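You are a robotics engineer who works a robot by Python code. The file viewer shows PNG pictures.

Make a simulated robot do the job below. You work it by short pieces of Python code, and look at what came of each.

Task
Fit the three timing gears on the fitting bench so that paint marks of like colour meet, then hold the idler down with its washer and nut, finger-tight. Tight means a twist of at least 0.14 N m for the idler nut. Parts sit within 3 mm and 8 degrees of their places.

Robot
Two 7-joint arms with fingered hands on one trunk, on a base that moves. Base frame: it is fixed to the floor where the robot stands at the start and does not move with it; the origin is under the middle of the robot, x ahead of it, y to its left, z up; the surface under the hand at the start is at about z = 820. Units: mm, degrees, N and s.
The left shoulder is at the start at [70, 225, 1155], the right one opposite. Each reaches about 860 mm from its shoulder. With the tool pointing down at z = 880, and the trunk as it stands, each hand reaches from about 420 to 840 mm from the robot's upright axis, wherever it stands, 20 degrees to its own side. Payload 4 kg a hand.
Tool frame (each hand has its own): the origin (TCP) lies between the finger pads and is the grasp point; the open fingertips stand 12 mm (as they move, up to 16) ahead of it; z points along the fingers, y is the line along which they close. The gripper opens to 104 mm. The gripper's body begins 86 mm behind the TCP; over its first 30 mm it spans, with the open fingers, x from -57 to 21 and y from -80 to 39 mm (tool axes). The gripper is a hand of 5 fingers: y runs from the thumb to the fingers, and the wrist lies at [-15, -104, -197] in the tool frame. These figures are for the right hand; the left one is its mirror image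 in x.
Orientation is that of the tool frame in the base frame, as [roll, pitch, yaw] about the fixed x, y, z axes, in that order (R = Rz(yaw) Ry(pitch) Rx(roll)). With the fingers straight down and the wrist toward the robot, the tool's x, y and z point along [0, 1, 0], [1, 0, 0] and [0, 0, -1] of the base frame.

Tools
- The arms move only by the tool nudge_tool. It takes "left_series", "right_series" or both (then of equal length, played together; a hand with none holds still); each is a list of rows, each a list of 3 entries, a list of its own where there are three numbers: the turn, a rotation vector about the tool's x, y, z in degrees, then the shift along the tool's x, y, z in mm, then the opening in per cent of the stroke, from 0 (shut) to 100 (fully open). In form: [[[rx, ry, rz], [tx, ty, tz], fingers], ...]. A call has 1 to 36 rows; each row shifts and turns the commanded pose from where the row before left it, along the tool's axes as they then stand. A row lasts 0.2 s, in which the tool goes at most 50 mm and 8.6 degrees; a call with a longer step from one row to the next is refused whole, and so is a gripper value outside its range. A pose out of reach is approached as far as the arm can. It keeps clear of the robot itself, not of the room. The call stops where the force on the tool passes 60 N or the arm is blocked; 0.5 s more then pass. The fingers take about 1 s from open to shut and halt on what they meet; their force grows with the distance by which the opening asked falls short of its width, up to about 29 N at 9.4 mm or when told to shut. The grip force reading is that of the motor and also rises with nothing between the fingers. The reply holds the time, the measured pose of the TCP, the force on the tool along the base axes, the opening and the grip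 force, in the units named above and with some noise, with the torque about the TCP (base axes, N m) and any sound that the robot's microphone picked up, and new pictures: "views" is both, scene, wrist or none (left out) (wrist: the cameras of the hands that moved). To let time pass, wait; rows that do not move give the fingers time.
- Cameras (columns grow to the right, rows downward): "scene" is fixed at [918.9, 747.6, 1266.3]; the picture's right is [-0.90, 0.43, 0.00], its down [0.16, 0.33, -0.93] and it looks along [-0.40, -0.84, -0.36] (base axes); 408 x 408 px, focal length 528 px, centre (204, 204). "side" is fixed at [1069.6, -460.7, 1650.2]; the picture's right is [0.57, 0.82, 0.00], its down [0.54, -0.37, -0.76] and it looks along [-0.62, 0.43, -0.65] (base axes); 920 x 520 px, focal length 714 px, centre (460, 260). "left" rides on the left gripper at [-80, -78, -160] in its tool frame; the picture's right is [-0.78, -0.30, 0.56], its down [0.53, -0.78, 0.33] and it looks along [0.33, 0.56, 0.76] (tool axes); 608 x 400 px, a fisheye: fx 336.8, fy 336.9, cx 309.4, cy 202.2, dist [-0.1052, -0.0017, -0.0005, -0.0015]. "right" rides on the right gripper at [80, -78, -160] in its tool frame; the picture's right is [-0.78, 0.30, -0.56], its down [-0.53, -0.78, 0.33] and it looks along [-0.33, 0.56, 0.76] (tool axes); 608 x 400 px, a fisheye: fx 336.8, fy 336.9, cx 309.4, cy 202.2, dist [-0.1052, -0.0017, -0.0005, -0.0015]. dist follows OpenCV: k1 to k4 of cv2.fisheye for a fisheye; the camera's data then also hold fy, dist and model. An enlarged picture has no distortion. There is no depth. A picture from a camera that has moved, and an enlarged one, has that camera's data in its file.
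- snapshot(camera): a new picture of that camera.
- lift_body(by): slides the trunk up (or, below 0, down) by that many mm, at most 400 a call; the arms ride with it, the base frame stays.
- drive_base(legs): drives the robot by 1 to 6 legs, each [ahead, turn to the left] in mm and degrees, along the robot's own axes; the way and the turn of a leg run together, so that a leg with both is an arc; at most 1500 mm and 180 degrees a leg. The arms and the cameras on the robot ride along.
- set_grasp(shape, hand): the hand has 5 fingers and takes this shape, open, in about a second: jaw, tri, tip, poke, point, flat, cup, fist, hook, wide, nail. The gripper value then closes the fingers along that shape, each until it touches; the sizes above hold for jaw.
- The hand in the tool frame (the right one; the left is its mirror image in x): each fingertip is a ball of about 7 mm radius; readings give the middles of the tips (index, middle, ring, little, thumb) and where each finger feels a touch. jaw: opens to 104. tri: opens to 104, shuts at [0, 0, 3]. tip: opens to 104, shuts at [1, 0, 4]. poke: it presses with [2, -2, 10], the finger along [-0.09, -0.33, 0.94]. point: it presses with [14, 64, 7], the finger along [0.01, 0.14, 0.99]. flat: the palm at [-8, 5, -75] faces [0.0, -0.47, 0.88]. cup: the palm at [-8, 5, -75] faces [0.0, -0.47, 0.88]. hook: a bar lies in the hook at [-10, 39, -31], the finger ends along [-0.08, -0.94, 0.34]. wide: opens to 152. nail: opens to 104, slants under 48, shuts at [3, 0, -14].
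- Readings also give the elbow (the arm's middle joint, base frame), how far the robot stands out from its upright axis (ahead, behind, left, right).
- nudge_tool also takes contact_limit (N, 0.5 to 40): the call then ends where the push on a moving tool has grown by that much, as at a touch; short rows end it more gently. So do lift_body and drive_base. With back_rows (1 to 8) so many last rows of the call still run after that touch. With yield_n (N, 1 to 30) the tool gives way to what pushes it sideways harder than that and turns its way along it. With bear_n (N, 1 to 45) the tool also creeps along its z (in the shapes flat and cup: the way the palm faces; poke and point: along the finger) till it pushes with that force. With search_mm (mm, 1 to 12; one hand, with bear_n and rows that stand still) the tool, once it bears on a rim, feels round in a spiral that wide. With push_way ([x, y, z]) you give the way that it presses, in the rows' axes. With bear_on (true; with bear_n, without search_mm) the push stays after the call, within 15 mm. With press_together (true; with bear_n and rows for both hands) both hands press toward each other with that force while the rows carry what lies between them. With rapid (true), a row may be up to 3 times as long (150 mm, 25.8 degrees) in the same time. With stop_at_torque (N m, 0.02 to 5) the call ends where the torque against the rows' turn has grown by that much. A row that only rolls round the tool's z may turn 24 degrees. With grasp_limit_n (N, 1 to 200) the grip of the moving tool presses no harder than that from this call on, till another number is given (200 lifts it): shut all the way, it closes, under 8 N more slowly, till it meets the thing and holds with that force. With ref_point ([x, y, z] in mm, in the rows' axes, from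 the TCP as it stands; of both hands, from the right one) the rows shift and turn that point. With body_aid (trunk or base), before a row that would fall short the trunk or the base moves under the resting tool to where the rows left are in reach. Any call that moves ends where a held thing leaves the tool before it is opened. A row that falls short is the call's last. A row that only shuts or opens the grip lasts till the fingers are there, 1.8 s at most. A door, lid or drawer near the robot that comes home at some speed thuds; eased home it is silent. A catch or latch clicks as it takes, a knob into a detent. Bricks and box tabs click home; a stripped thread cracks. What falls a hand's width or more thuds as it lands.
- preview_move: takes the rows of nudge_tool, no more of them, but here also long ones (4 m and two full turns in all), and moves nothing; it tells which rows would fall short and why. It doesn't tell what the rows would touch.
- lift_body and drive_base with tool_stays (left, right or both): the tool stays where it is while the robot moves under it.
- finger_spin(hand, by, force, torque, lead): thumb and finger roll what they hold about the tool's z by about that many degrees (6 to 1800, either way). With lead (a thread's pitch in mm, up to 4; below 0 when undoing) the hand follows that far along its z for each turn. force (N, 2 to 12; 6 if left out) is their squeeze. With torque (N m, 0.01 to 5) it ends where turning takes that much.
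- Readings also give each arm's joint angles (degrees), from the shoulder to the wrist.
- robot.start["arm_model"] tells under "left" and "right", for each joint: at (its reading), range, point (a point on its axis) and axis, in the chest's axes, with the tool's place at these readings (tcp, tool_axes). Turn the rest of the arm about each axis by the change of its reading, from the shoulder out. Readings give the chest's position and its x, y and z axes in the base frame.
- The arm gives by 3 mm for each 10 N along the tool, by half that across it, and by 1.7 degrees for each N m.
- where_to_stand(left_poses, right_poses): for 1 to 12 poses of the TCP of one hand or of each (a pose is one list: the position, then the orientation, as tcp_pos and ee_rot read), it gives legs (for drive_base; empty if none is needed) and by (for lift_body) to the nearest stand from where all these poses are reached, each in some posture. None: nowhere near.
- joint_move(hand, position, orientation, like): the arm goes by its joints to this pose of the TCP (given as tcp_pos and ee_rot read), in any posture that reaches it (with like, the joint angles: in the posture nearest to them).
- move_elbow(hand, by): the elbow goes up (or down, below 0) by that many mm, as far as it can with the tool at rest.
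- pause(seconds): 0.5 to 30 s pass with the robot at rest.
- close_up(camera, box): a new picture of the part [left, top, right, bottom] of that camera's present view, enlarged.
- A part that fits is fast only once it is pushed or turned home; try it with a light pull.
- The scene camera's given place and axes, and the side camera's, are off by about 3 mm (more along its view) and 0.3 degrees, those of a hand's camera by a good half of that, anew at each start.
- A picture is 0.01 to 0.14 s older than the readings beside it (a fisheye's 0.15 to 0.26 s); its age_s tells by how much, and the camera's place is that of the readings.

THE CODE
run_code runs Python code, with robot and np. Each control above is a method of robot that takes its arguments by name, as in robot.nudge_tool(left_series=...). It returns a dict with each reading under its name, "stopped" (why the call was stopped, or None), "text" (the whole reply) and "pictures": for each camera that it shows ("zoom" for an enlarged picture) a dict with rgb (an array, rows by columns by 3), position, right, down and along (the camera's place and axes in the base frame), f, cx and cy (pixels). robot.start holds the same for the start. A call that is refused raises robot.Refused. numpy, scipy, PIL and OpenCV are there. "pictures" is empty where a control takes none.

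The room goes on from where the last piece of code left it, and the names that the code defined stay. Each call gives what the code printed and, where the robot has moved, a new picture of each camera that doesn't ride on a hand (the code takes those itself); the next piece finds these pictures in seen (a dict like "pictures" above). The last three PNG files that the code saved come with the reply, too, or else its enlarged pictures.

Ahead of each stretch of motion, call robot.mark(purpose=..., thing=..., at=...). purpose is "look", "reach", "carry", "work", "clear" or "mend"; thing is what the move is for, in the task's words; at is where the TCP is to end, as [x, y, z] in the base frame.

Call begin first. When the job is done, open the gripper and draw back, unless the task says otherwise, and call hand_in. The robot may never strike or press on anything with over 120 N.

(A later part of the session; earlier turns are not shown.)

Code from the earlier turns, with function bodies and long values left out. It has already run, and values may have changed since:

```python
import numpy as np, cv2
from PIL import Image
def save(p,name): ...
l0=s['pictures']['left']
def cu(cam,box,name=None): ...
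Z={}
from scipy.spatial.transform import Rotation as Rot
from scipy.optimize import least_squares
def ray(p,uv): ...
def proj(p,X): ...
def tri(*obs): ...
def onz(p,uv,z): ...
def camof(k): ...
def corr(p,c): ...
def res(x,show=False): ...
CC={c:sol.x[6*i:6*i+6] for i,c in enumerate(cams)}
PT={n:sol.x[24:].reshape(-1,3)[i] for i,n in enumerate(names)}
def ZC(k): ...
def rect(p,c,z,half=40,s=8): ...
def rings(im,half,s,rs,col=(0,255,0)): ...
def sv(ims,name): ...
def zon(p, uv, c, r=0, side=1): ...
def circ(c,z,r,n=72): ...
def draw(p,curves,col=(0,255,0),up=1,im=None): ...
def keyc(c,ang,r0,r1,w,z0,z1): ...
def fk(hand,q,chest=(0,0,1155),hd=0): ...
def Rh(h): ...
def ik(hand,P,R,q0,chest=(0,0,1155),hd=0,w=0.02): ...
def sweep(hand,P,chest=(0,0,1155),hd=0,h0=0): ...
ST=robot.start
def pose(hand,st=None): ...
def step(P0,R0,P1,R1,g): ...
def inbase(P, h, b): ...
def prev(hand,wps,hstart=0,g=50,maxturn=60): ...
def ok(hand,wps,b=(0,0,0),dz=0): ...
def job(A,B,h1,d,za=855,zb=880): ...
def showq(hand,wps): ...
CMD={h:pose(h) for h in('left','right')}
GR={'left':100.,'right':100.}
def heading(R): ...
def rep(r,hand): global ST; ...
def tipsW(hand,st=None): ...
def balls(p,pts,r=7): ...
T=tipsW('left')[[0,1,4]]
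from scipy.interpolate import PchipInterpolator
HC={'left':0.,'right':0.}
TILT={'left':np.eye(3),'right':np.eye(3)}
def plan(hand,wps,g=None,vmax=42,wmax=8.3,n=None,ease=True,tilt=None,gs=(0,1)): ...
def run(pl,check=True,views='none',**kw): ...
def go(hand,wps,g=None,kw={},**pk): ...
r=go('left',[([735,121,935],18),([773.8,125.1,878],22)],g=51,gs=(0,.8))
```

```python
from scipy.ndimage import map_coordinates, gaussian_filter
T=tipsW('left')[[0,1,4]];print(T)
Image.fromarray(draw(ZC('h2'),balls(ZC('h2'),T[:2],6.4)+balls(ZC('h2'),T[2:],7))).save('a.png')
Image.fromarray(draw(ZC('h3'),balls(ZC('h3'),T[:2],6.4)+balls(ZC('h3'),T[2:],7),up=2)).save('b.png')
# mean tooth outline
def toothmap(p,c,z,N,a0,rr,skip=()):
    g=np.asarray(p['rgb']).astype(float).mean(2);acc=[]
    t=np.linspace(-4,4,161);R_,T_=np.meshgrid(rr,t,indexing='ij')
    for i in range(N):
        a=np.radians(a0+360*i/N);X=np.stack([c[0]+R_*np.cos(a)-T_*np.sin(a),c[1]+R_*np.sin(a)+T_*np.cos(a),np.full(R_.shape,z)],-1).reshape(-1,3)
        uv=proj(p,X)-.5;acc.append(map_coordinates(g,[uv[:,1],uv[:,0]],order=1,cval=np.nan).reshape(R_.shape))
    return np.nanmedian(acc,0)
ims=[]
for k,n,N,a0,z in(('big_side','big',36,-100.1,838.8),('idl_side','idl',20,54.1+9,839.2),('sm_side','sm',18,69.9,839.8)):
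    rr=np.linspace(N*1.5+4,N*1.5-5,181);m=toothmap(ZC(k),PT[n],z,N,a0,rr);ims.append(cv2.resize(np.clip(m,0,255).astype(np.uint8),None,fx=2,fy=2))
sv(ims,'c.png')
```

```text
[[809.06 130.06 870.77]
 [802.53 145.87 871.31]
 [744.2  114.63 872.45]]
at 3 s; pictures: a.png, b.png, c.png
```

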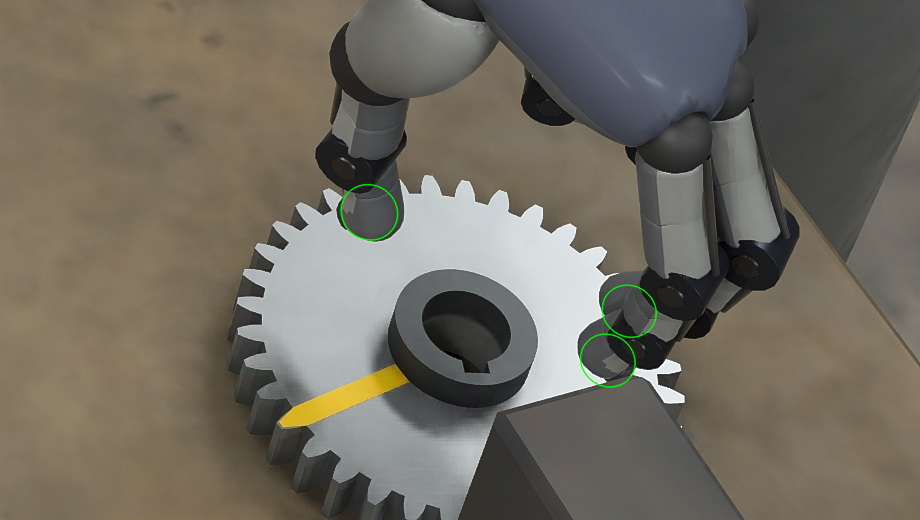

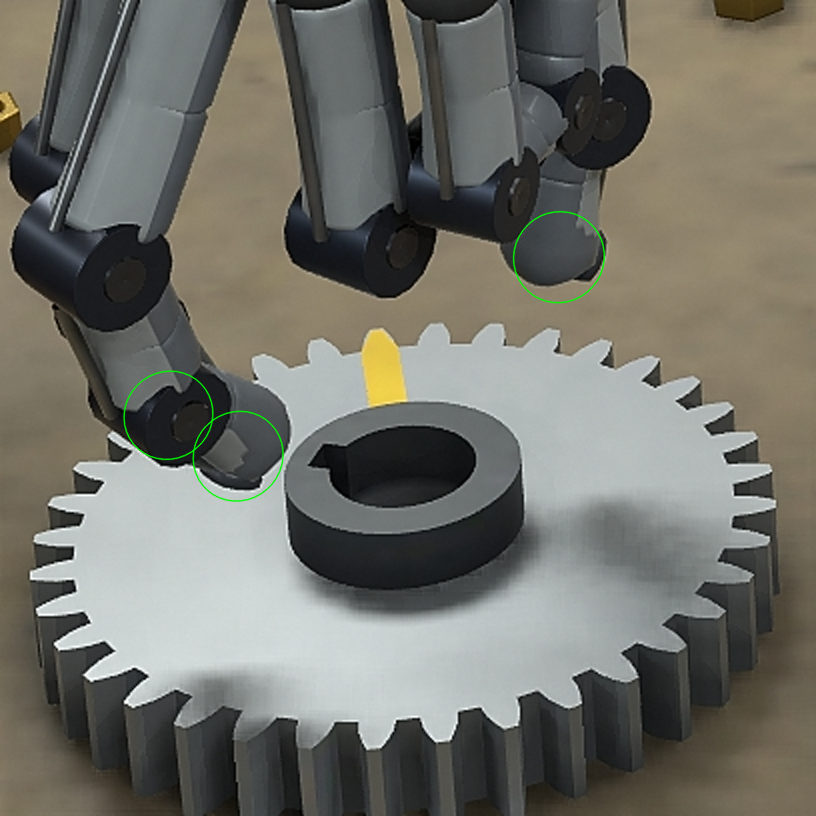

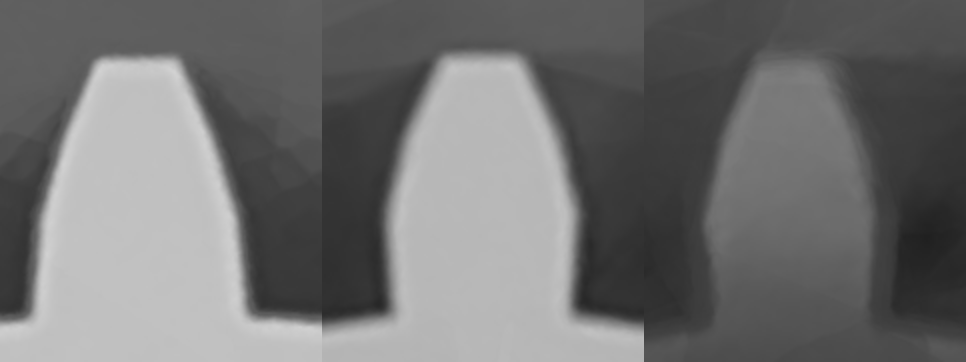

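```python
GEAR={'big':dict(N=36,hub=18,bore=11.15,off=0),'idl':dict(N=20,hub=16,bore=10.15,off=9),'sm':dict(N=18,hub=20,bore=13.15,off=0)}
PROF={'big':[(2.68,1.0),(1.3,1.62),(0,2.1),(-1.5,2.5),(-3.8,2.68)],'idl':[(2.68,.97),(1.3,1.65),(0,2.08),(-1.4,2.36),(-3.8,2.27)],'sm':[(2.68,.93),(1.3,1.62),(0,2.06),(-1.4,2.28),(-3.8,2.15)]}
def outline(n):
    G=GEAR[n];N=G['N'];Rp=1.5*N;pr=PROF[n];pts=[]
    one=[(Rp+r,-w) for r,w in pr[::-1]]+[(Rp+r,w) for r,w in pr]
    for i in range(N):
        a=np.radians(G['off']+360*i/N);c,s=np.cos(a),np.sin(a)
        pts+=[(x*c-y*s,x*s+y*c,0) for x,y in one]
    return np.array(pts+[pts[0]])
def samples(n):
    o=outline(n);m=(o[1:]+o[:-1])/2;t=o[1:]-o[:-1];t/=np.linalg.norm(t,axis=1)[:,None]
    return m,t
# gear frame: origin centre of top face, +x through the (yellow for big, red for others) mark
def gp(x): return np.array(x[:3]),Rot.from_rotvec(np.radians([x[3],x[4],0])).as_matrix()@Rot.from_euler('z',x[5],degrees=True).as_matrix()
def edges(p,X,Tn,rng,thr=5):
    im=p.setdefault('_g',None)
    if im is None: im=p['_g']=gaussian_filter(np.asarray(p['rgb']).astype(float),(.7,.7,0))
    uv=proj(p,X);t=proj(p,X+Tn*.2)-uv;t/=np.linalg.norm(t,axis=1)[:,None]+1e-9;nn=np.stack([-t[:,1],t[:,0]],1)
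    out=proj(p,X+np.cross(Tn,[0,0,1.])*.2)-uv;nn*=np.sign((out*nn).sum(1))[:,None]
    s=np.arange(-rng-1,rng+1.01,.25);Q=uv[:,None]+s[None,:,None]*nn[:,None]-.5
    V=np.stack([map_coordinates(im[...,c],[Q[...,1],Q[...,0]],order=1,cval=np.nan) for c in range(3)],-1)
    return uv,nn,s,V
def fitedges(views,x0,model,free=(0,1,2,3,4,5),rngs=(1.5,1,.6,.5),mode='bright',camfit=None,thr=4,verbose=True):
    m,t=model;x=np.array(x0,float);free=list(free)
    for rg in rngs:
        P,R=gp(x);X=m@R.T+P;Tn=t@R.T;data=[]
        for p in views:
            pm=p['f']/((P-p['position'])@p['along'])
            uv,nn,s,V=edges(p,X,Tn,max(rg*pm,1.5))
            dV=(V[:,4:]-V[:,:-4]);ss=s[2:-2]
            G=-dV[...,2]*.6-dV[...,1]*.4 if mode=='bright' else np.linalg.norm(dV,axis=2)/1.7
            good=~np.isnan(G).any(1);G=np.nan_to_num(G)
            j=np.argmax(G*np.exp(-.3*(ss/ss[-1])**2),1);pk=G[np.arange(len(j)),j]
            good&=(pk>thr)&(j>0)&(j<len(ss)-1)
            if 'mask' in p: good&=p['mask'](X,uv)
            data.append((p,good,uv+ss[j][:,None]*nn,nn,np.clip(pk/np.median(pk[good]),0,1) if good.any() else pk,pm))
        def f(v):
            y=x.copy();y[free]=v;P,R=gp(y);X=m@R.T+P
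            return np.concatenate([(((proj(p,X)-q)*nn).sum(1)*w/pm)[g] for p,g,q,nn,w,pm in data])
        so=least_squares(f,x[free],loss='cauchy',f_scale=max(.08,rg/5));x[free]=so.x
    if verbose: print('fit',x,'n',[int(d[1].sum()) for d in data],'med',round(float(np.median(np.abs(so.fun))),3))
    return x
def gcurves(n,x,full=True):
    P,R=gp(x);G=GEAR[n];c=[outline(n)]
    if full: c+=[circ([0,0],10,G['hub']),circ([0,0],10,G['bore']),np.array([[G['hub'],0,0],[1.5*G['N'],0,0]])]
    return [k@R.T+P for k in c]
GS={n:samples(n) for n in GEAR}
xb=fitedges([ZC('big_side'),ZC('big_sc'),ZC('l_big')],[773.8,125.1,838.8,0,0,-100.1],GS['big'])
xi=fitedges([ZC('idl_side'),ZC('idl_sc'),ZC('l_idl'),ZC('r_idl')],[493.1,-107.8,839.2,0,0,54.1],GS['idl'])
xs=fitedges([ZC('sm_side'),ZC('sm_sc')],[330.5,-388.3,839.8,0,0,69.9],GS['sm'],free=(0,1,2,5))
for k in('big_side','big_sc','l_big'): fitedges([ZC(k)],xb,GS['big'])
xh=fitedges([Z['h1']],xb+[1.5,1.5,-2,0,0,0],GS['big'],rngs=(3,2,1.5,1,.6,.5))
Image.fromarray(draw(Z['h1'],gcurves('big',xh))).save('a.png')
P,R=pose('left');print('cam in tool (reading)',R.T@(Z['h1']['position']-P),R.T@Z['h1']['along'],'start',pose('left',robot.start)[1].T@(l0['position']-pose('left',robot.start)[0]))
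```

```text
fit [ 773.73  125.07  838.81   -0.02    0.09 -100.65] n [279, 360, 360] med 0.048
fit [ 493.08 -107.91  839.16    0.03   -0.06   54.06] n [200, 162, 200, 200] med 0.084
fit [ 330.07 -388.19  839.63    0.      0.     69.11] n [142, 131] med 0.041
fit [ 773.39  125.88  837.74   -0.01    0.03 -100.66] n [279] med 0.03
fit [ 773.53  124.5   838.44   -0.04    0.04 -100.6 ] n [360] med 0.041
fit [ 774.97  125.39  837.53   -0.02    0.03 -100.67] n [360] med 0.016
fit [ 776.51  124.7   834.78   -0.49   -0.23 -100.23] n [259] med 0.032
cam in tool (reading) [ -80.54  -76.04 -161.59] [0.33 0.56 0.76] start [ -79.1  -74.3 -159.6]
at 3 s; pictures: a.png
```

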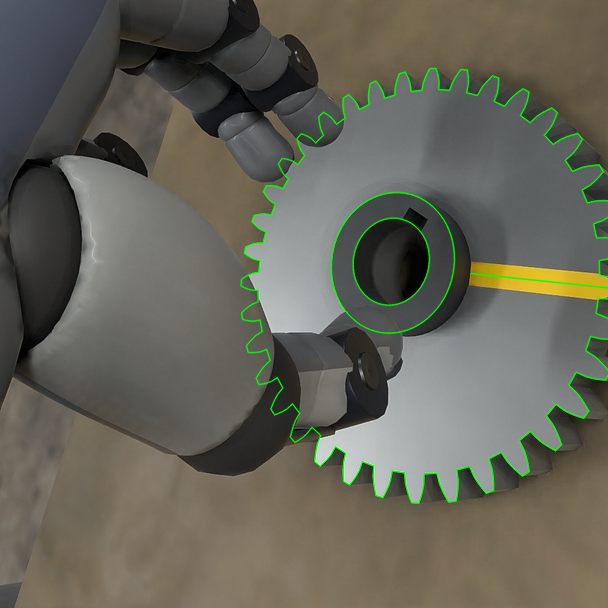

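```python
robot.mark(purpose='reach',thing='large timing gear',at=[772.8,124.7,850])
def line(hand,steps,g=None):
    # explicit list of (P,h) rows
    rows=[];P,R=CMD[hand];g0=GR[hand];g=g0 if g is None else g
    for i,(P1,h) in enumerate(steps):
        P1=np.array(P1,float);R1=TILT[hand]@Rh(h);rows.append(step(P,R,P1,R1,g0+(g-g0)*min(1,(i+1)/max(1,min(3,len(steps))))));P,R=P1,R1
    return dict(rows=rows,end=(P,R),h=steps[-1][1],g=g,tilt=TILT[hand])
def campose(hand):
    return robot.snapshot(camera=hand)['pictures'][hand]
zs_=[873,868,863,858.5,855,853,852,851,850,849,848,847,846,845]
r=run({'left':line('left',[([772.8,124.7,z],22) for z in zs_],g=45)},contact_limit=2.5)
print(r['text'][:300])
Z['h1']=cu('left',[220,170,400,380],'a.png');Z['h3']=cu('scene',[72,280,142,350],'c.png');print(Z['h1']['position'])
```

```text
t 6.7 stop: stopped in row 14 (left hand): the force on the tool changed by as much as was asked; the commanded pose now lies on the row's line, as far along as the tool got | tcp [774.1 126.  847.1] h 22.10 tilt [ 0.11 -0.28] F [0.5, 0.2, 2.0] T [-0.03, 0.05, -0.01] w 46.4 g 0.1
   tips [[-9.3, 29.8, 4.0], [8.7, 29.7, 2.8], [25.4, -7.0, -55.7], [37.1, -8.3, -62.6], [-0.4, -31.1, 2.6]] q [74.4, 4.4, -71.7, 34.5, 36.6, -64.3, 58.5]
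   left_touch : [None, None, None, None, [-3.7, -35.3, 11.8]]
   left joints allow a turn about the tool's z of : [50.0, -10.0]
   stopped in row 14 (left hand) : the force on the tool changed by as much as was asked; the commanded pose now lies on the row's line, as far along as the tool got
   cmd [772.8 124.7 845. ] 22
clock: 6.7
left_tcp_pos: [774.1, 126.0, 847.1]
left_ee_rot: [180.0, 0.3, 112.1]
left_contact_force: [0.5, 0.2, 2.0]
left_ft_torque: [-0.03, 0.05, -0.01]
left_width: 46.4
left_gripper_force: 0.1
left_shape: tri
left_fingertips: [[-9.3, 29.8, 4.0], [8.7, 29.7, 2.8], [25.4, -7.0, -55.7], [37.1, -8.3, -
[ 732.5   22.5 1009. ]
at 7 s; pictures: scene, side, a.png, c.png
```

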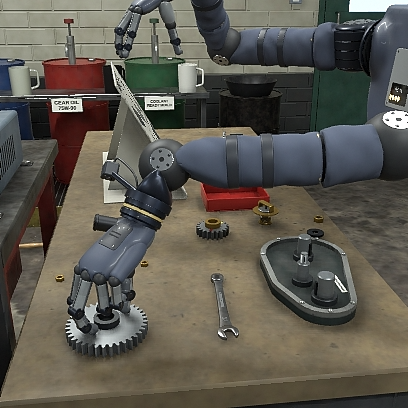

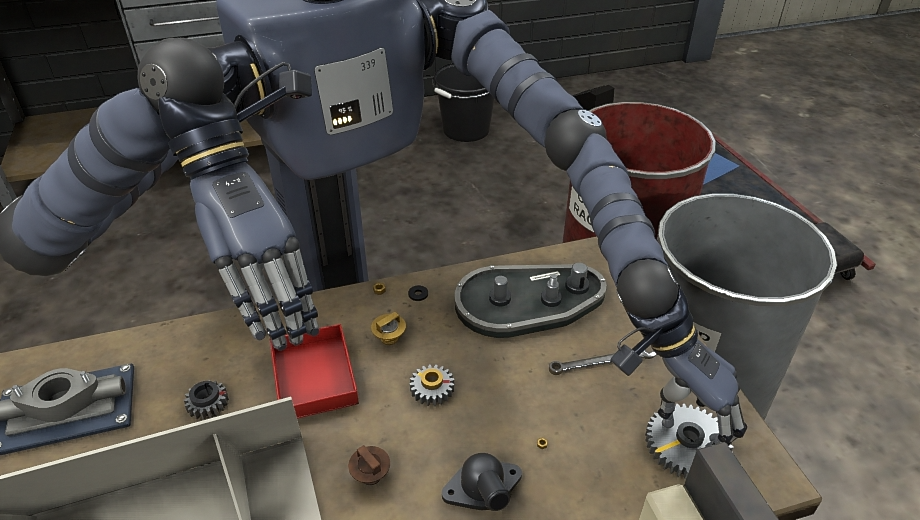

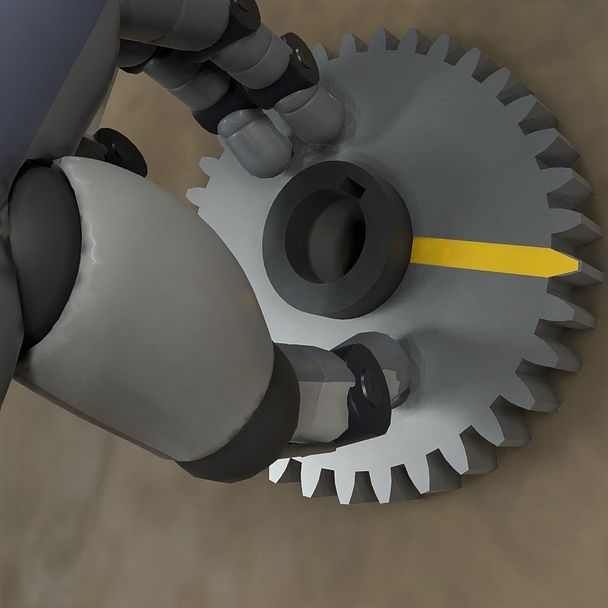

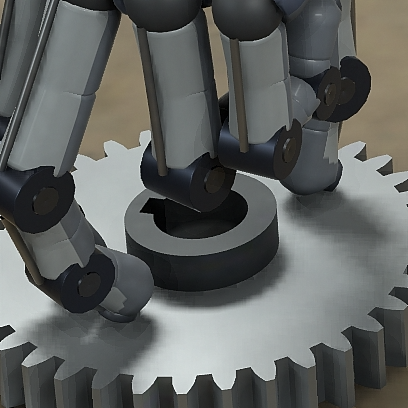

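```python
CMD['left']=(np.array([772.8,124.7,849.7]),CMD['left'][1])
robot.mark(purpose='reach',thing='large timing gear',at=[772.8,124.7,850.3])
P=[772.8,124.7,850.3]
pl=line('left',[(P,22)]*2);pl['rows'][0][2]=38;pl['rows'][1][2]=0;pl['g']=0
r=run({'left':pl})
Z['h1']=cu('left',[220,170,400,380],'a.png');Z['h3']=cu('scene',[57,280,157,380],'c.png');print(Z['h1']['position'])
Z['h2']=cu('side',[630,390,750,480],'b.png')
x=fitedges([ZC('h2'),ZC('h3')],xb,GS['big'])
```

```text
t 7.8 stop: None | tcp [773.3 124.8 848. ] h 22.10 tilt [-0.02 -0.22] F [-2.3, -1.0, 0.6] T [-0.04, 0.0, 0.03] w 28.7 g 29.0
   tips [[-9.0, 22.3, 3.8], [9.4, 21.3, 2.4], [25.9, -6.9, -61.2], [35.5, -7.1, -67.4], [0.1, -21.4, 2.1]] q [74.3, 4.5, -71.8, 34.7, 36.5, -64.3, 58.6]
   left_touch : [[-6.8, 18.0, 3.7], [6.9, 17.7, 3.2], None, None, [0.3, -16.2, 2.0]]
   left joints allow a turn about the tool's z of : [50.0, -10.0]
   cmd [772.8 124.7 850.3] 22
[ 731.7   21.6 1008.4]
fit [ 773.74  125.12  838.85   -0.01    0.05 -100.61] n [226, 303] med 0.045
at 8 s; pictures: scene, side, a.png, c.png, b.png
```

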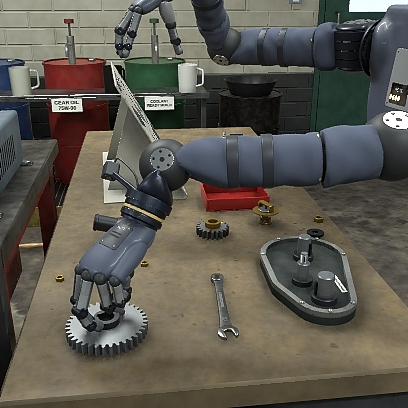

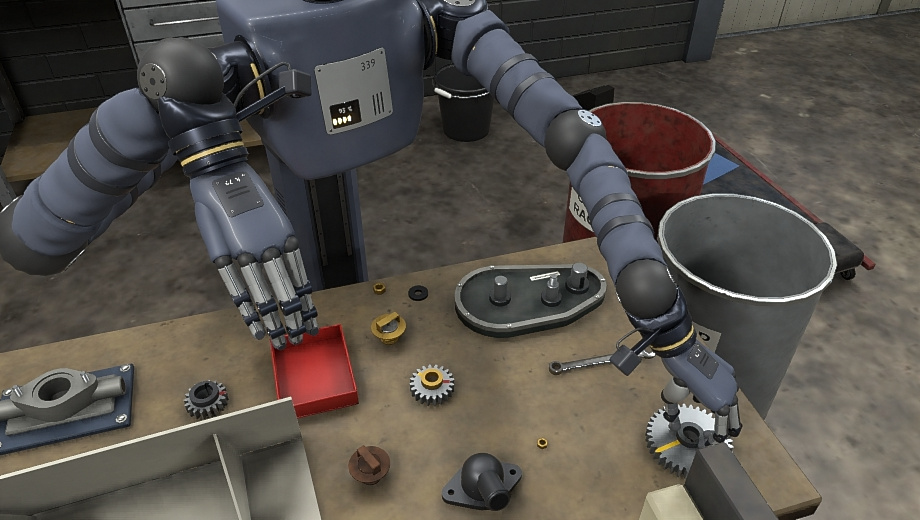

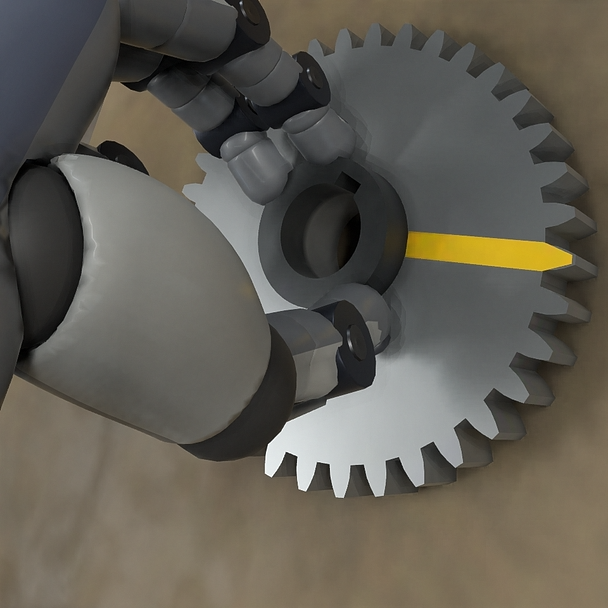

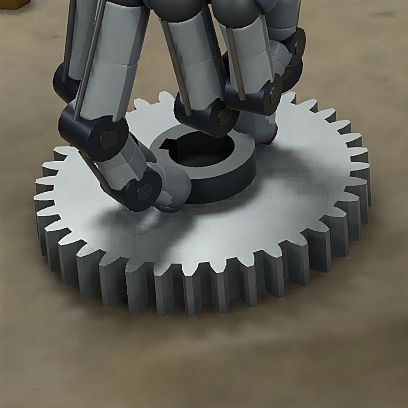

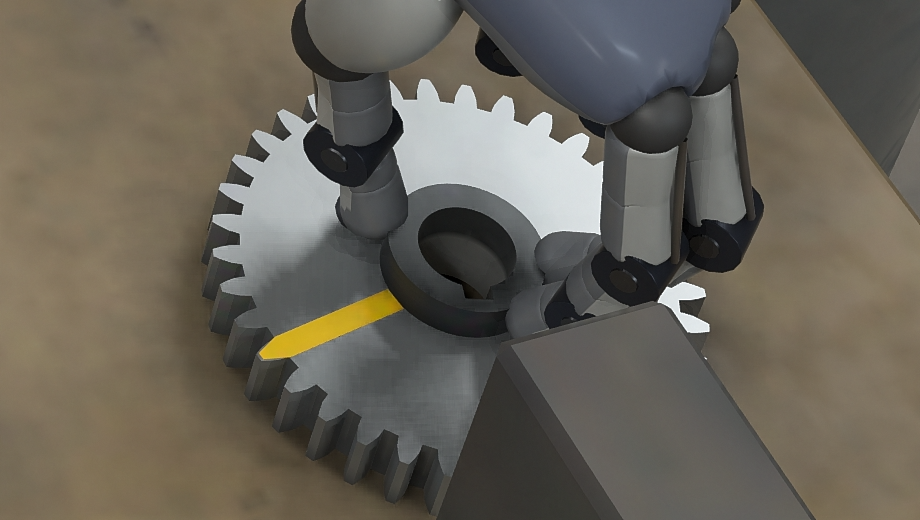

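```python
def camframe(p): return np.array(p['position']),np.stack([p['right'],p['down'],p['along']],1)
def rel(p,x):
    o,C=camframe(p);P,R=gp(x);return C.T@(P-o),C.T@R
def unrel(p,rl):
    o,C=camframe(p);return tox(o+C@rl[0],C@rl[1])
def tox(P,R):
    z=R[:,2];ax=np.cross([0,0,1.],z);s=np.linalg.norm(ax);rv=ax/(s+1e-12)*np.arcsin(s)
    Rz=Rot.from_rotvec(-rv).as_matrix()@R
    return np.r_[P,np.degrees(rv[:2]),np.degrees(np.arctan2(Rz[1,0],Rz[0,0]))]
xh=fitedges([Z['h1']],xh,GS['big'],rngs=(3,2,1.5,1,.6,.5));REL0=rel(Z['h1'],xh)
robot.mark(purpose='carry',thing='large timing gear',at=[772.8,124.7,880])
r=run({'left':line('left',[([772.8,124.7,z],22) for z in(852,855,859,865,872,880)])})
Z['h1']=cu('left',[220,170,400,380],'a.png');Z['h3']=cu('scene',[55,262,155,362],'c.png')
xh=fitedges([Z['h1']],unrel(Z['h1'],REL0),GS['big'],rngs=(3,2,1.5,1,.6,.5));print('expected',unrel(Z['h1'],REL0))
```

```text
fit [ 775.71  125.69  836.04   -0.23    0.08 -100.7 ] n [241] med 0.029
t 9.3 stop: stopped in row 6 (left hand): the held thing left the tool; the commanded pose is now the measured one | tcp [773.6 124.9 863.4] h 22.10 tilt [ 0.08 -0.19] F [0.3, -0.4, -0.5] T [0.03, -0.01, 0.0] w 3.4 g 0.0
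   tips [[-9.5, 13.5, 4.4], [9.3, 9.9, 4.1], [24.9, -6.7, -55.9], [35.9, -7.2, -61.7], [-0.1, -8.7, 2.6]] q [75.3, 5.2, -70.9, 36.4, 36.6, -66.3, 58.2]
   left joints allow a turn about the tool's z of : [60.0, -20.0]
   stopped in row 6 (left hand) : the held thing left the tool; the commanded pose is now the measured one
   cmd [772.8 124.7 880. ] 22
fit [ 776.48  127.87  847.4    -4.76   -4.87 -102.8 ] n [63] med 0.071
expected [ 777.93  126.73  851.31   -0.22   -0.07 -100.68]
at 9 s; pictures: scene, side, a.png, c.png
```

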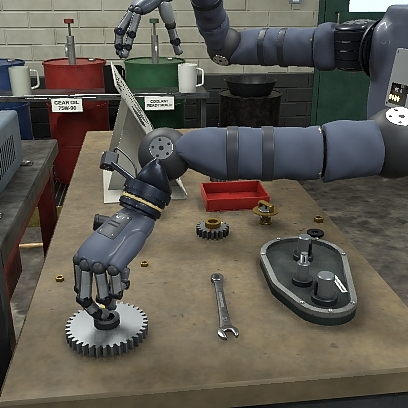

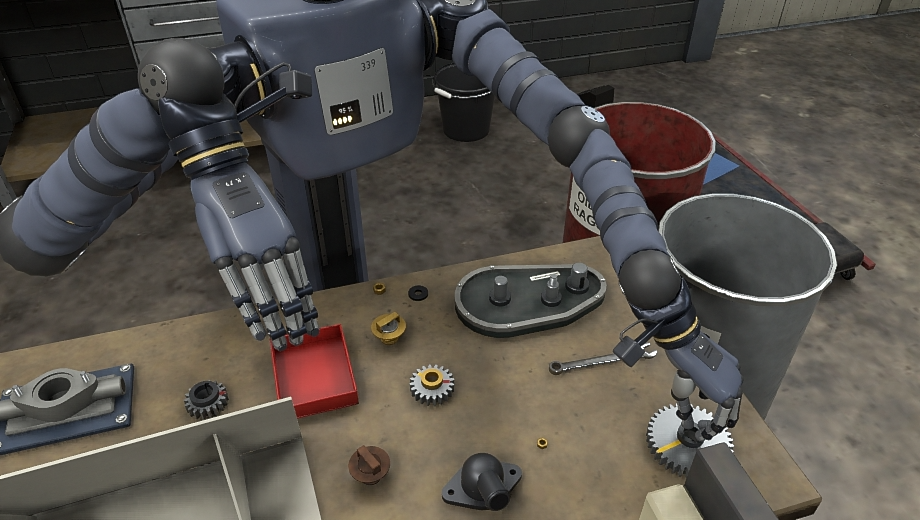

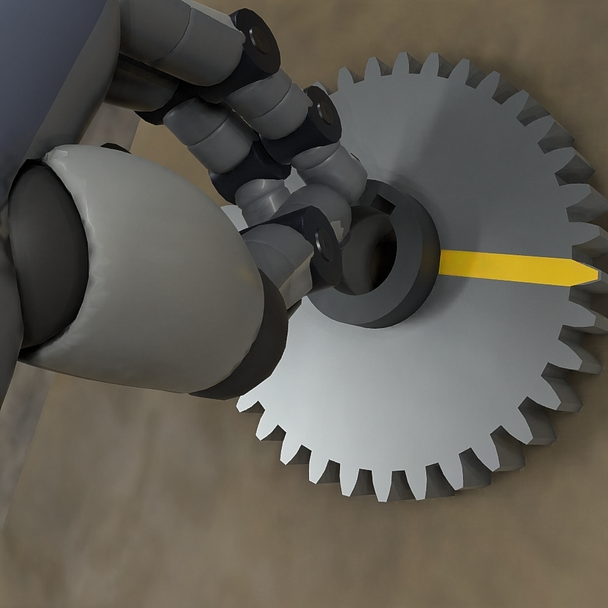

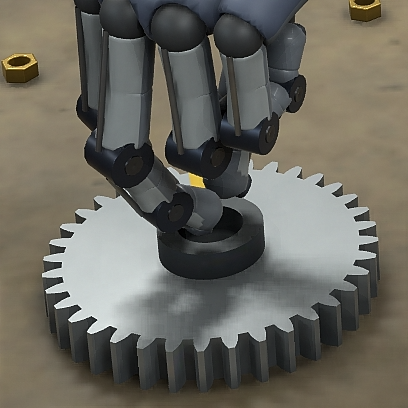

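```python
CMD['left']=(np.array([772.8,124.6,865.8]),CMD['left'][1])
robot.mark(purpose='mend',thing='large timing gear',at=[772.8,124.6,878])
r=run({'left':line('left',[([772.8,124.6,z],22) for z in(871,878)],g=30)})
r=robot.set_grasp(shape='wide',hand='left');rep(r,'left');GR['left']=100.
Z['h2']=cu('side',[620,370,770,485]);Z['h3']=cu('scene',[45,250,165,370])
xb=fitedges([ZC('h2'),ZC('h3')],xb,GS['big'],rngs=(3,2,1.5,1,.6,.5))
Image.fromarray(draw(ZC('h2'),gcurves('big',xb))).save('a.png');Image.fromarray(draw(ZC('h3'),gcurves('big',xb),up=2)).save('b.png')
Z['h1']=cu('left',[200,110,420,400],'c.png')
```

```text
t 10.2 stop: None | tcp [774.4 126.2 876.3] h 22.00 tilt [ 0.17 -0.15] F [-0.2, -0.4, -0.5] T [0.01, -0.03, 0.04] w 29.0 g 0.1
   tips [[-8.6, 22.9, 4.4], [9.3, 23.8, 3.6], [24.9, -6.7, -55.9], [35.9, -7.2, -61.7], [0.1, -24.4, 3.6]] q [76.2, 5.5, -70.4, 37.3, 36.8, -67.6, 57.8]
   left joints allow a turn about the tool's z of : [60.0, -20.0]
   cmd [772.8 124.6 878. ] 22
t 11.1 stop: None | tcp [774.4 126.7 875.2] h 22.00 tilt [ 0.17 -0.15] F [1.0, -0.6, -0.4] T [0.01, 0.02, 0.04] w 147.3 g 0.1
   tips [[-6.8, 80.2, -12.9], [10.3, 81.6, -12.2], [28.1, 77.1, -13.7], [45.7, 68.6, -28.6], [1.4, -81.7, -13.1]] q [76.2, 5.5, -70.4, 37.2, 36.8, -67.6, 57.8]
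fit [774.01 126.31 838.85  -0.06   0.06 -99.49] n [280, 318] med 0.05
at 11 s; pictures: scene, side, a.png, b.png, c.png
```

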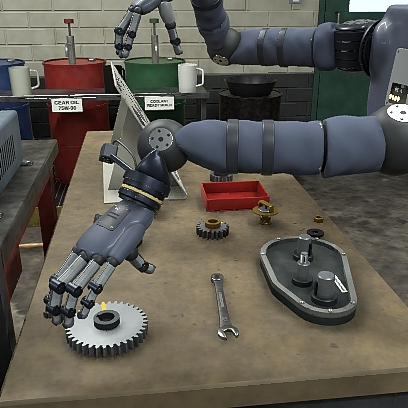

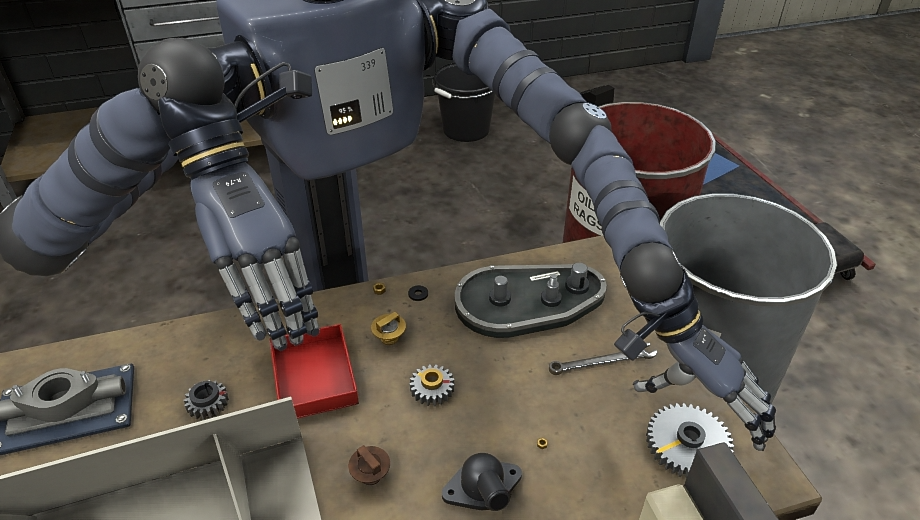

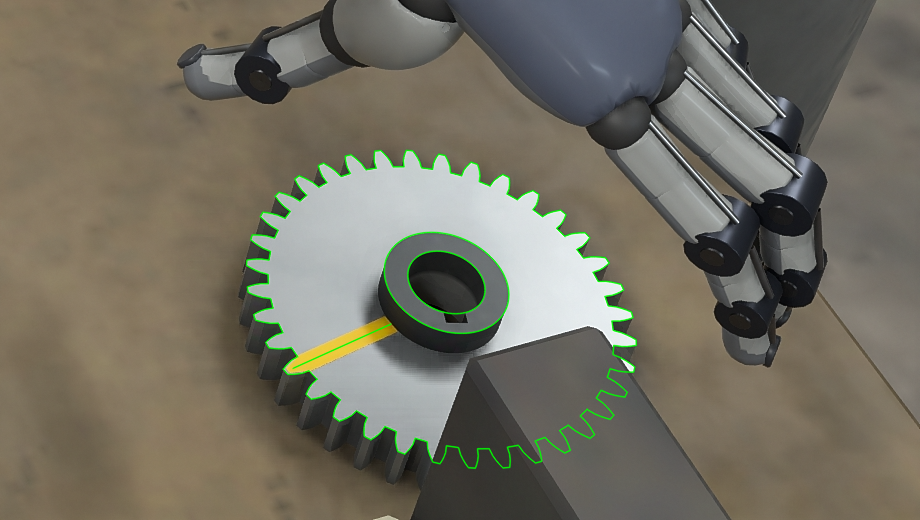

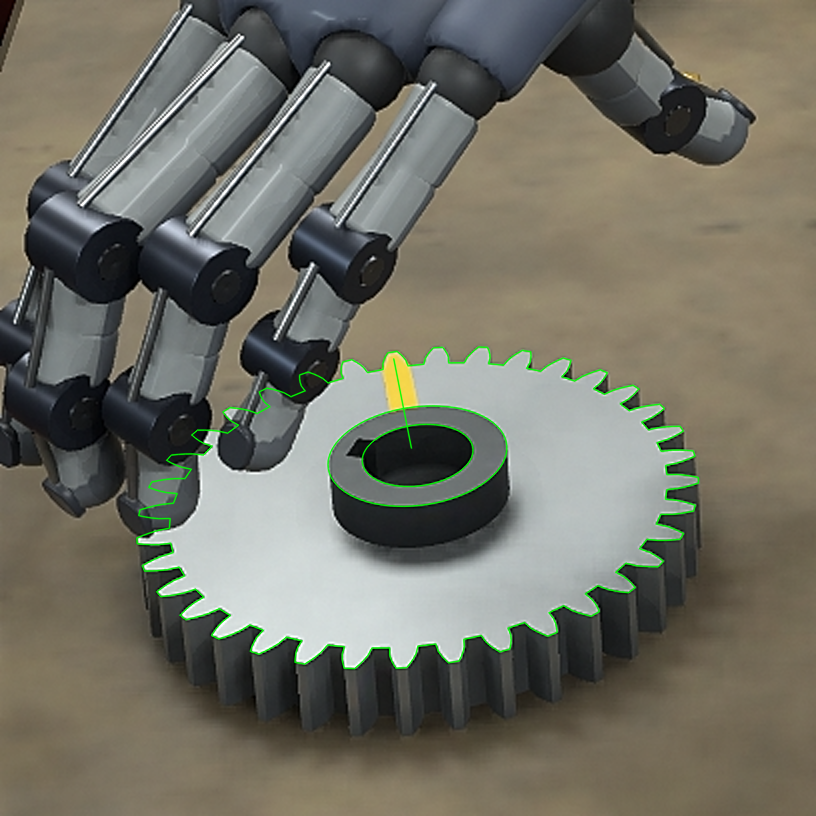

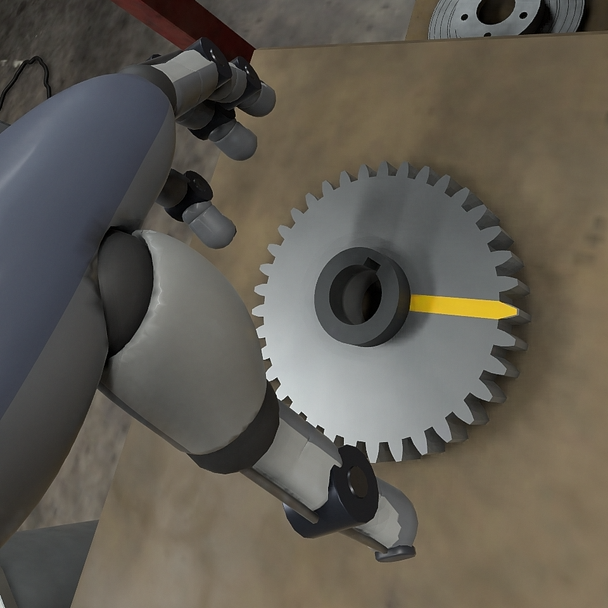

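```python
h=22.;Rr=Rh(h);G0=np.array([774.0,126.3,0])-Rr[:,0]*3.0-Rr[:,1]*0.0
print(G0)
robot.mark(purpose='reach',thing='large timing gear',at=[G0[0],G0[1],852])
r=run({'left':line('left',[([G0[0],G0[1],z],22) for z in(872,863,855,850)],g=83)})
Z['h2']=cu('side',[620,370,770,485],'a.png');Z['h3']=cu('scene',[45,250,165,370]);Image.fromarray(draw(Z['h3'],[],up=2)).save('b.png')
Z['h1']=cu('left',[200,110,420,400],'c.png')
```

```text
[775.12 123.52   0.  ]
t 12.6 stop: None | tcp [776.1 123.2 847.9] h 22.00 tilt [ 0.17 -0.15] F [0.4, 0.1, -0.6] T [0.0, -0.01, -0.02] w 128.5 g 0.0
   tips [[-6.1, 70.2, -3.8], [11.1, 69.8, -2.5], [27.1, 71.2, -5.5], [42.9, 67.2, -27.2], [0.3, -71.4, -4.4]] q [74.5, 2.9, -70.5, 31.9, 35.7, -63.5, 57.4]
   left joints allow a turn about the tool's z of : [50.0, -10.0]
   cmd [775.12 123.52 850.  ] 22
at 13 s; pictures: scene, side, a.png, b.png, c.png
```

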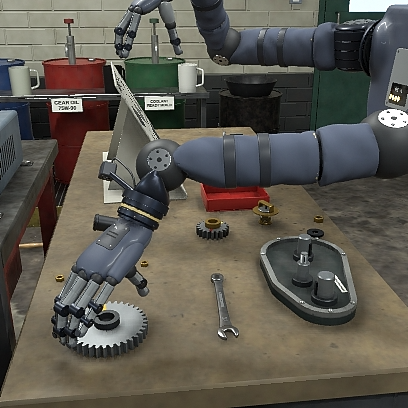

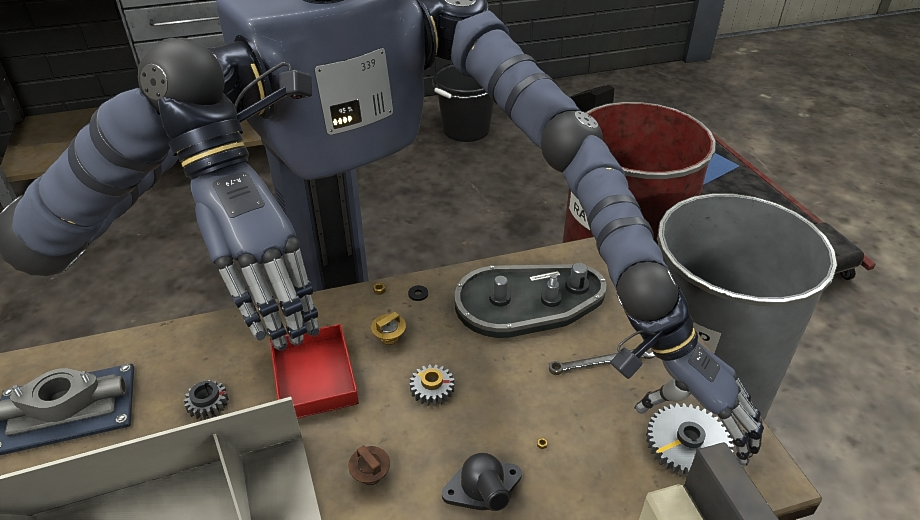

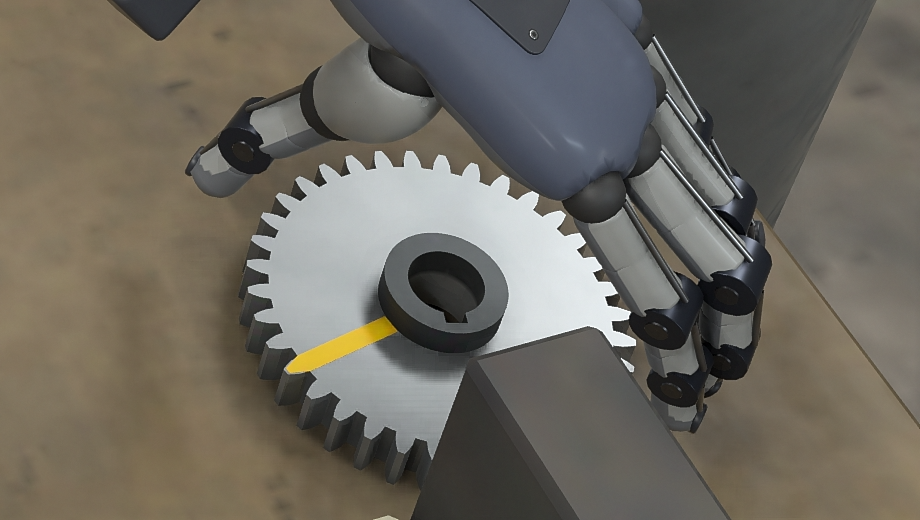

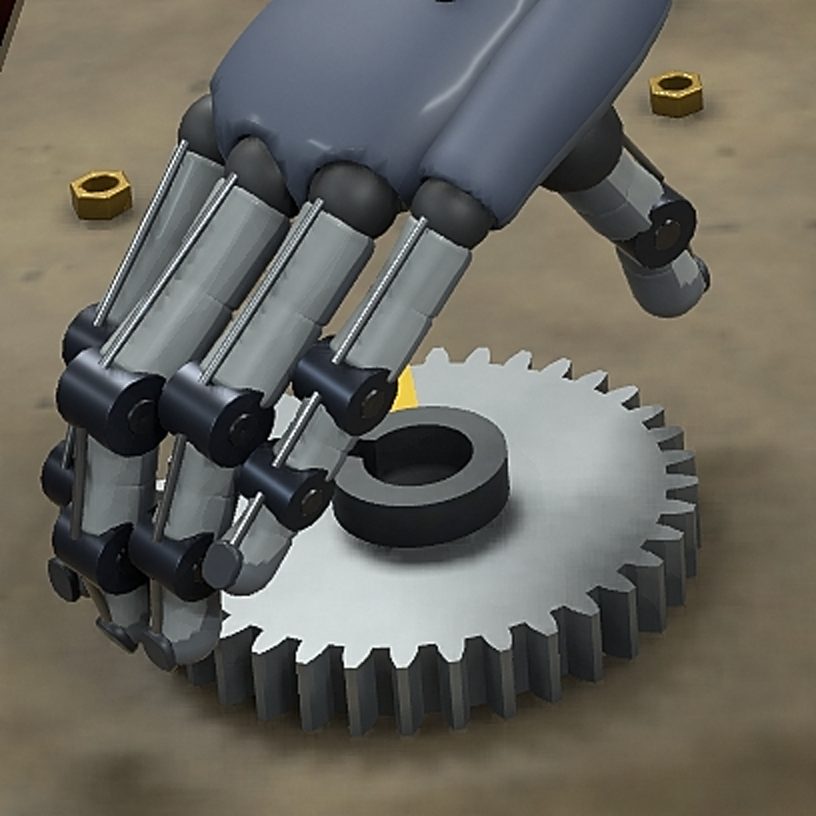

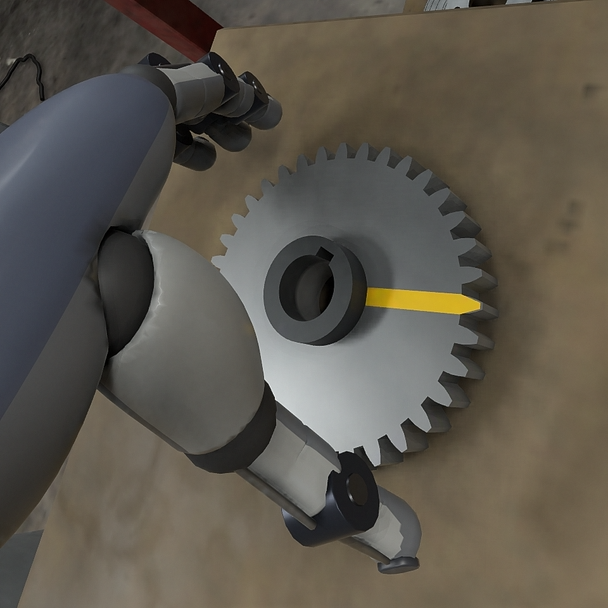

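```python
robot.mark(purpose='reach',thing='large timing gear',at=[G0[0],G0[1],833.2])
r=run({'left':line('left',[([G0[0],G0[1],z],22) for z in(845,840,836.5,834.5,833.2)],g=81)},contact_limit=4)
if not r['stopped']:
    P=CMD['left'][0]
    pl=line('left',[(P,22)]*4)
    for i,g in enumerate((76,72,68,64)): pl['rows'][i][2]=g
    pl['g']=64
    r=run({'left':pl})
Z['h2']=cu('side',[620,370,770,485],'a.png');Z['h3']=cu('scene',[45,260,165,380]);Image.fromarray(draw(Z['h3'],[],up=2)).save('b.png')
Z['h1']=cu('left',[200,110,420,400],'c.png')
xb=fitedges([ZC('h2'),ZC('h3')],xb,GS['big'],rngs=(2,1.5,1,.6,.5))
```

```text
t 14.1 stop: None | tcp [775.9 125.4 832. ] h 22.20 tilt [ 0.08 -0.19] F [-0.4, 0.7, 0.1] T [-0.02, 0.01, -0.02] w 123.5 g 0.2
   tips [[-6.6, 68.9, -3.4], [11.2, 69.0, -2.2], [26.5, 68.2, -4.9], [43.0, 66.7, -25.8], [0.3, -69.5, -3.7]] q [73.2, 2.4, -70.6, 30.4, 35.0, -61.6, 57.6]
   left joints allow a turn about the tool's z of : [50.0, -10.0]
   cmd [775.12 123.52 833.2 ] 22
t 16.0 stop: None | tcp [773.1 124.3 832.3] h 22.20 tilt [-0.11 -0.26] F [-4.1, 0.2, 2.8] T [-0.12, 0.23, 0.0] w 100.2 g 21.7
   tips [[-5.0, 60.1, 1.2], [10.7, 63.3, 2.6], [26.7, 58.0, 0.0], [42.7, 55.9, -18.3], [-1.4, -58.8, 2.1]] q [73.3, 2.4, -70.4, 30.4, 35.3, -61.9, 57.6]
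   left_mean force : [-1.66, -0.28, 0.87]
   left_touch : [[-6.2, 59.1, -2.0], [10.3, 58.3, 2.2], [28.3, 52.9, -0.5], None, [0.4, -54.4, -0.7]]
   right_mean force : [-0.22, -0.06, 0.0]
   left joints allow a turn about the tool's z of : [50.0, -10.0]
   cmd [775.12 123.52 833.2 ] 22
fit [774.57 126.43 838.95  -0.02  -0.07 -99.88] n [144, 212] med 0.054
at 16 s; pictures: scene, side, a.png, b.png, c.png
```

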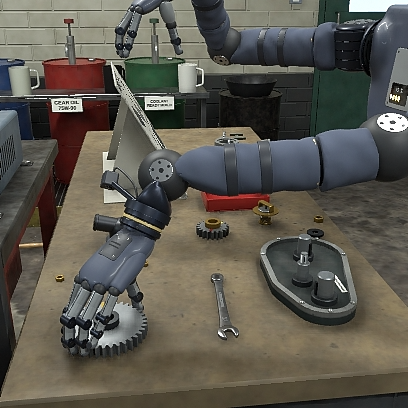

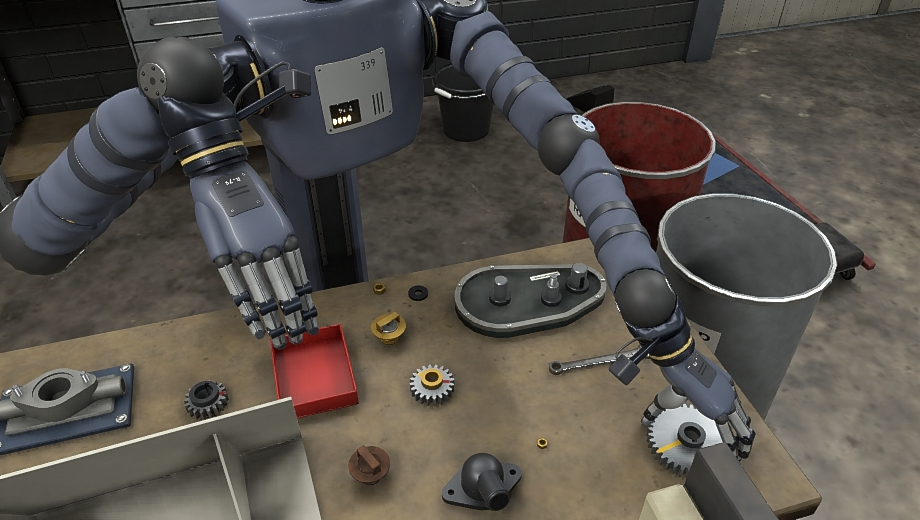

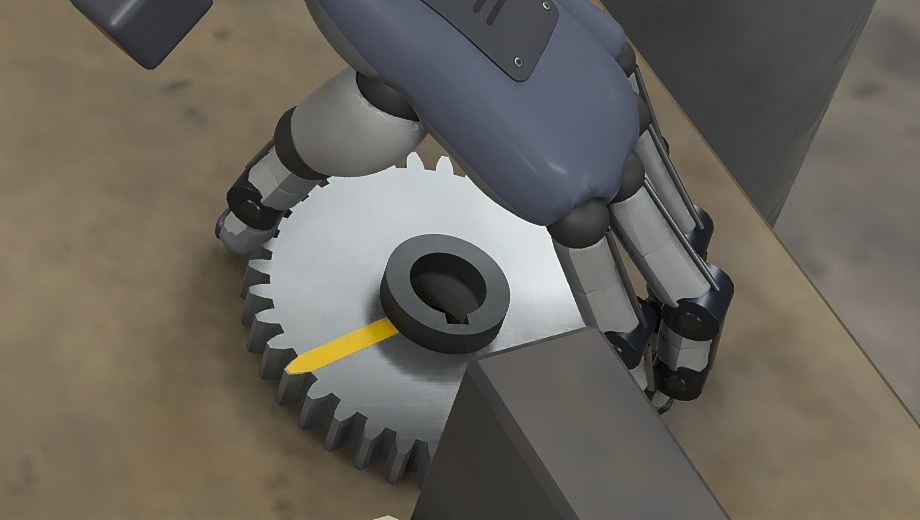

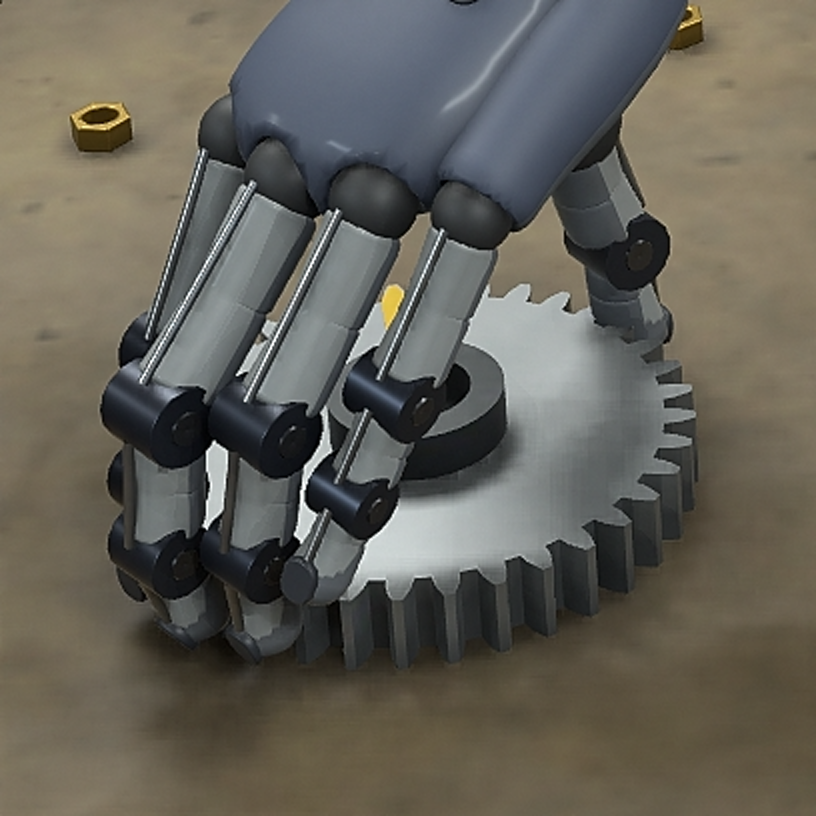

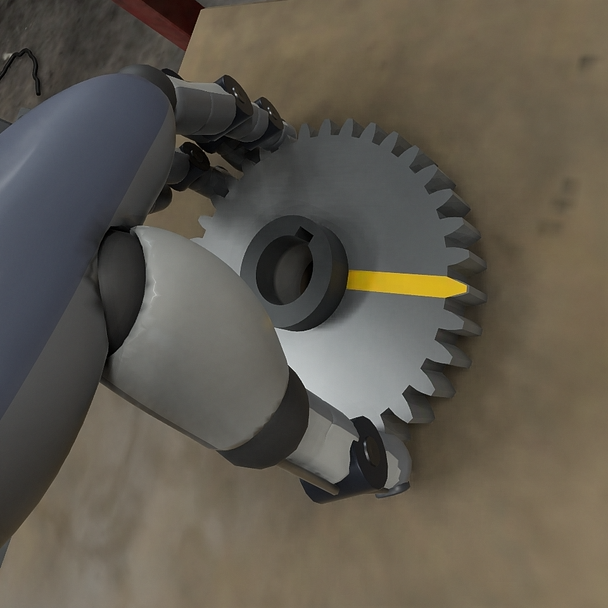

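```python
xh=fitedges([Z['h1']],xb+[2,0,-2.5,0,0,0],GS['big'],rngs=(3,2,1.5,1,.6,.5));REL0=rel(Z['h1'],xh)
robot.mark(purpose='carry',thing='large timing gear',at=[G0[0],G0[1],856])
pl=line('left',[([G0[0],G0[1],z],22) for z in(833.2,833.2,834.5,837,840,844,850,856)])
for rw in pl['rows']: rw[2]=60
pl['g']=60
r=run({'left':pl})
Z['h1']=cu('left',[200,110,420,400],'c.png');Z['h3']=cu('scene',[45,250,165,370],'b.png');Z['h2']=cu('side',[620,370,770,485],'a.png')
xh=fitedges([Z['h1']],unrel(Z['h1'],REL0),GS['big'],rngs=(3,2,1.5,1,.6,.5));print('expected',unrel(Z['h1'],REL0))
x=fitedges([ZC('h2'),ZC('h3')],xh-[2,0,-2.5,0,0,0],GS['big'],rngs=(3,2,1.5,1,.6,.5))
```

```text
fit [ 776.31  126.93  837.05   -0.23    0.15 -100.01] n [196] med 0.042
t 18.4 stop: stopped in row 8 (left hand): the held thing left the tool; the commanded pose is now the measured one | tcp [775.3 124.2 858.4] h 22.00 tilt [ 0.11 -0.28] F [0.0, 0.2, -0.1] T [0.02, -0.02, 0.0] w 92.0 g 0.0
   tips [[-6.3, 53.1, 4.1], [11.6, 52.9, 4.2], [28.0, 53.4, -0.5], [43.5, 51.5, -16.3], [-0.4, -57.7, 1.6]] q [74.8, 3.6, -69.6, 33.5, 35.3, -65.0, 57.3]
   left joints allow a turn about the tool's z of : [50.0, -10.0]
   stopped in row 8 (left hand) : the held thing left the tool; the commanded pose is now the measured one
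   cmd [775.12 123.52 856.  ] 22
fit [776.41 122.62 867.01  -6.04  -4.24 -98.91] n [41] med 0.102
expected [ 778.5   126.37  861.02   -0.05   -0.03 -100.22]
fit [ 775.27  123.99  871.22   -7.8    -6.76 -100.37] n [39, 93] med 0.191
at 18 s; pictures: scene, side, c.png, b.png, a.png
```

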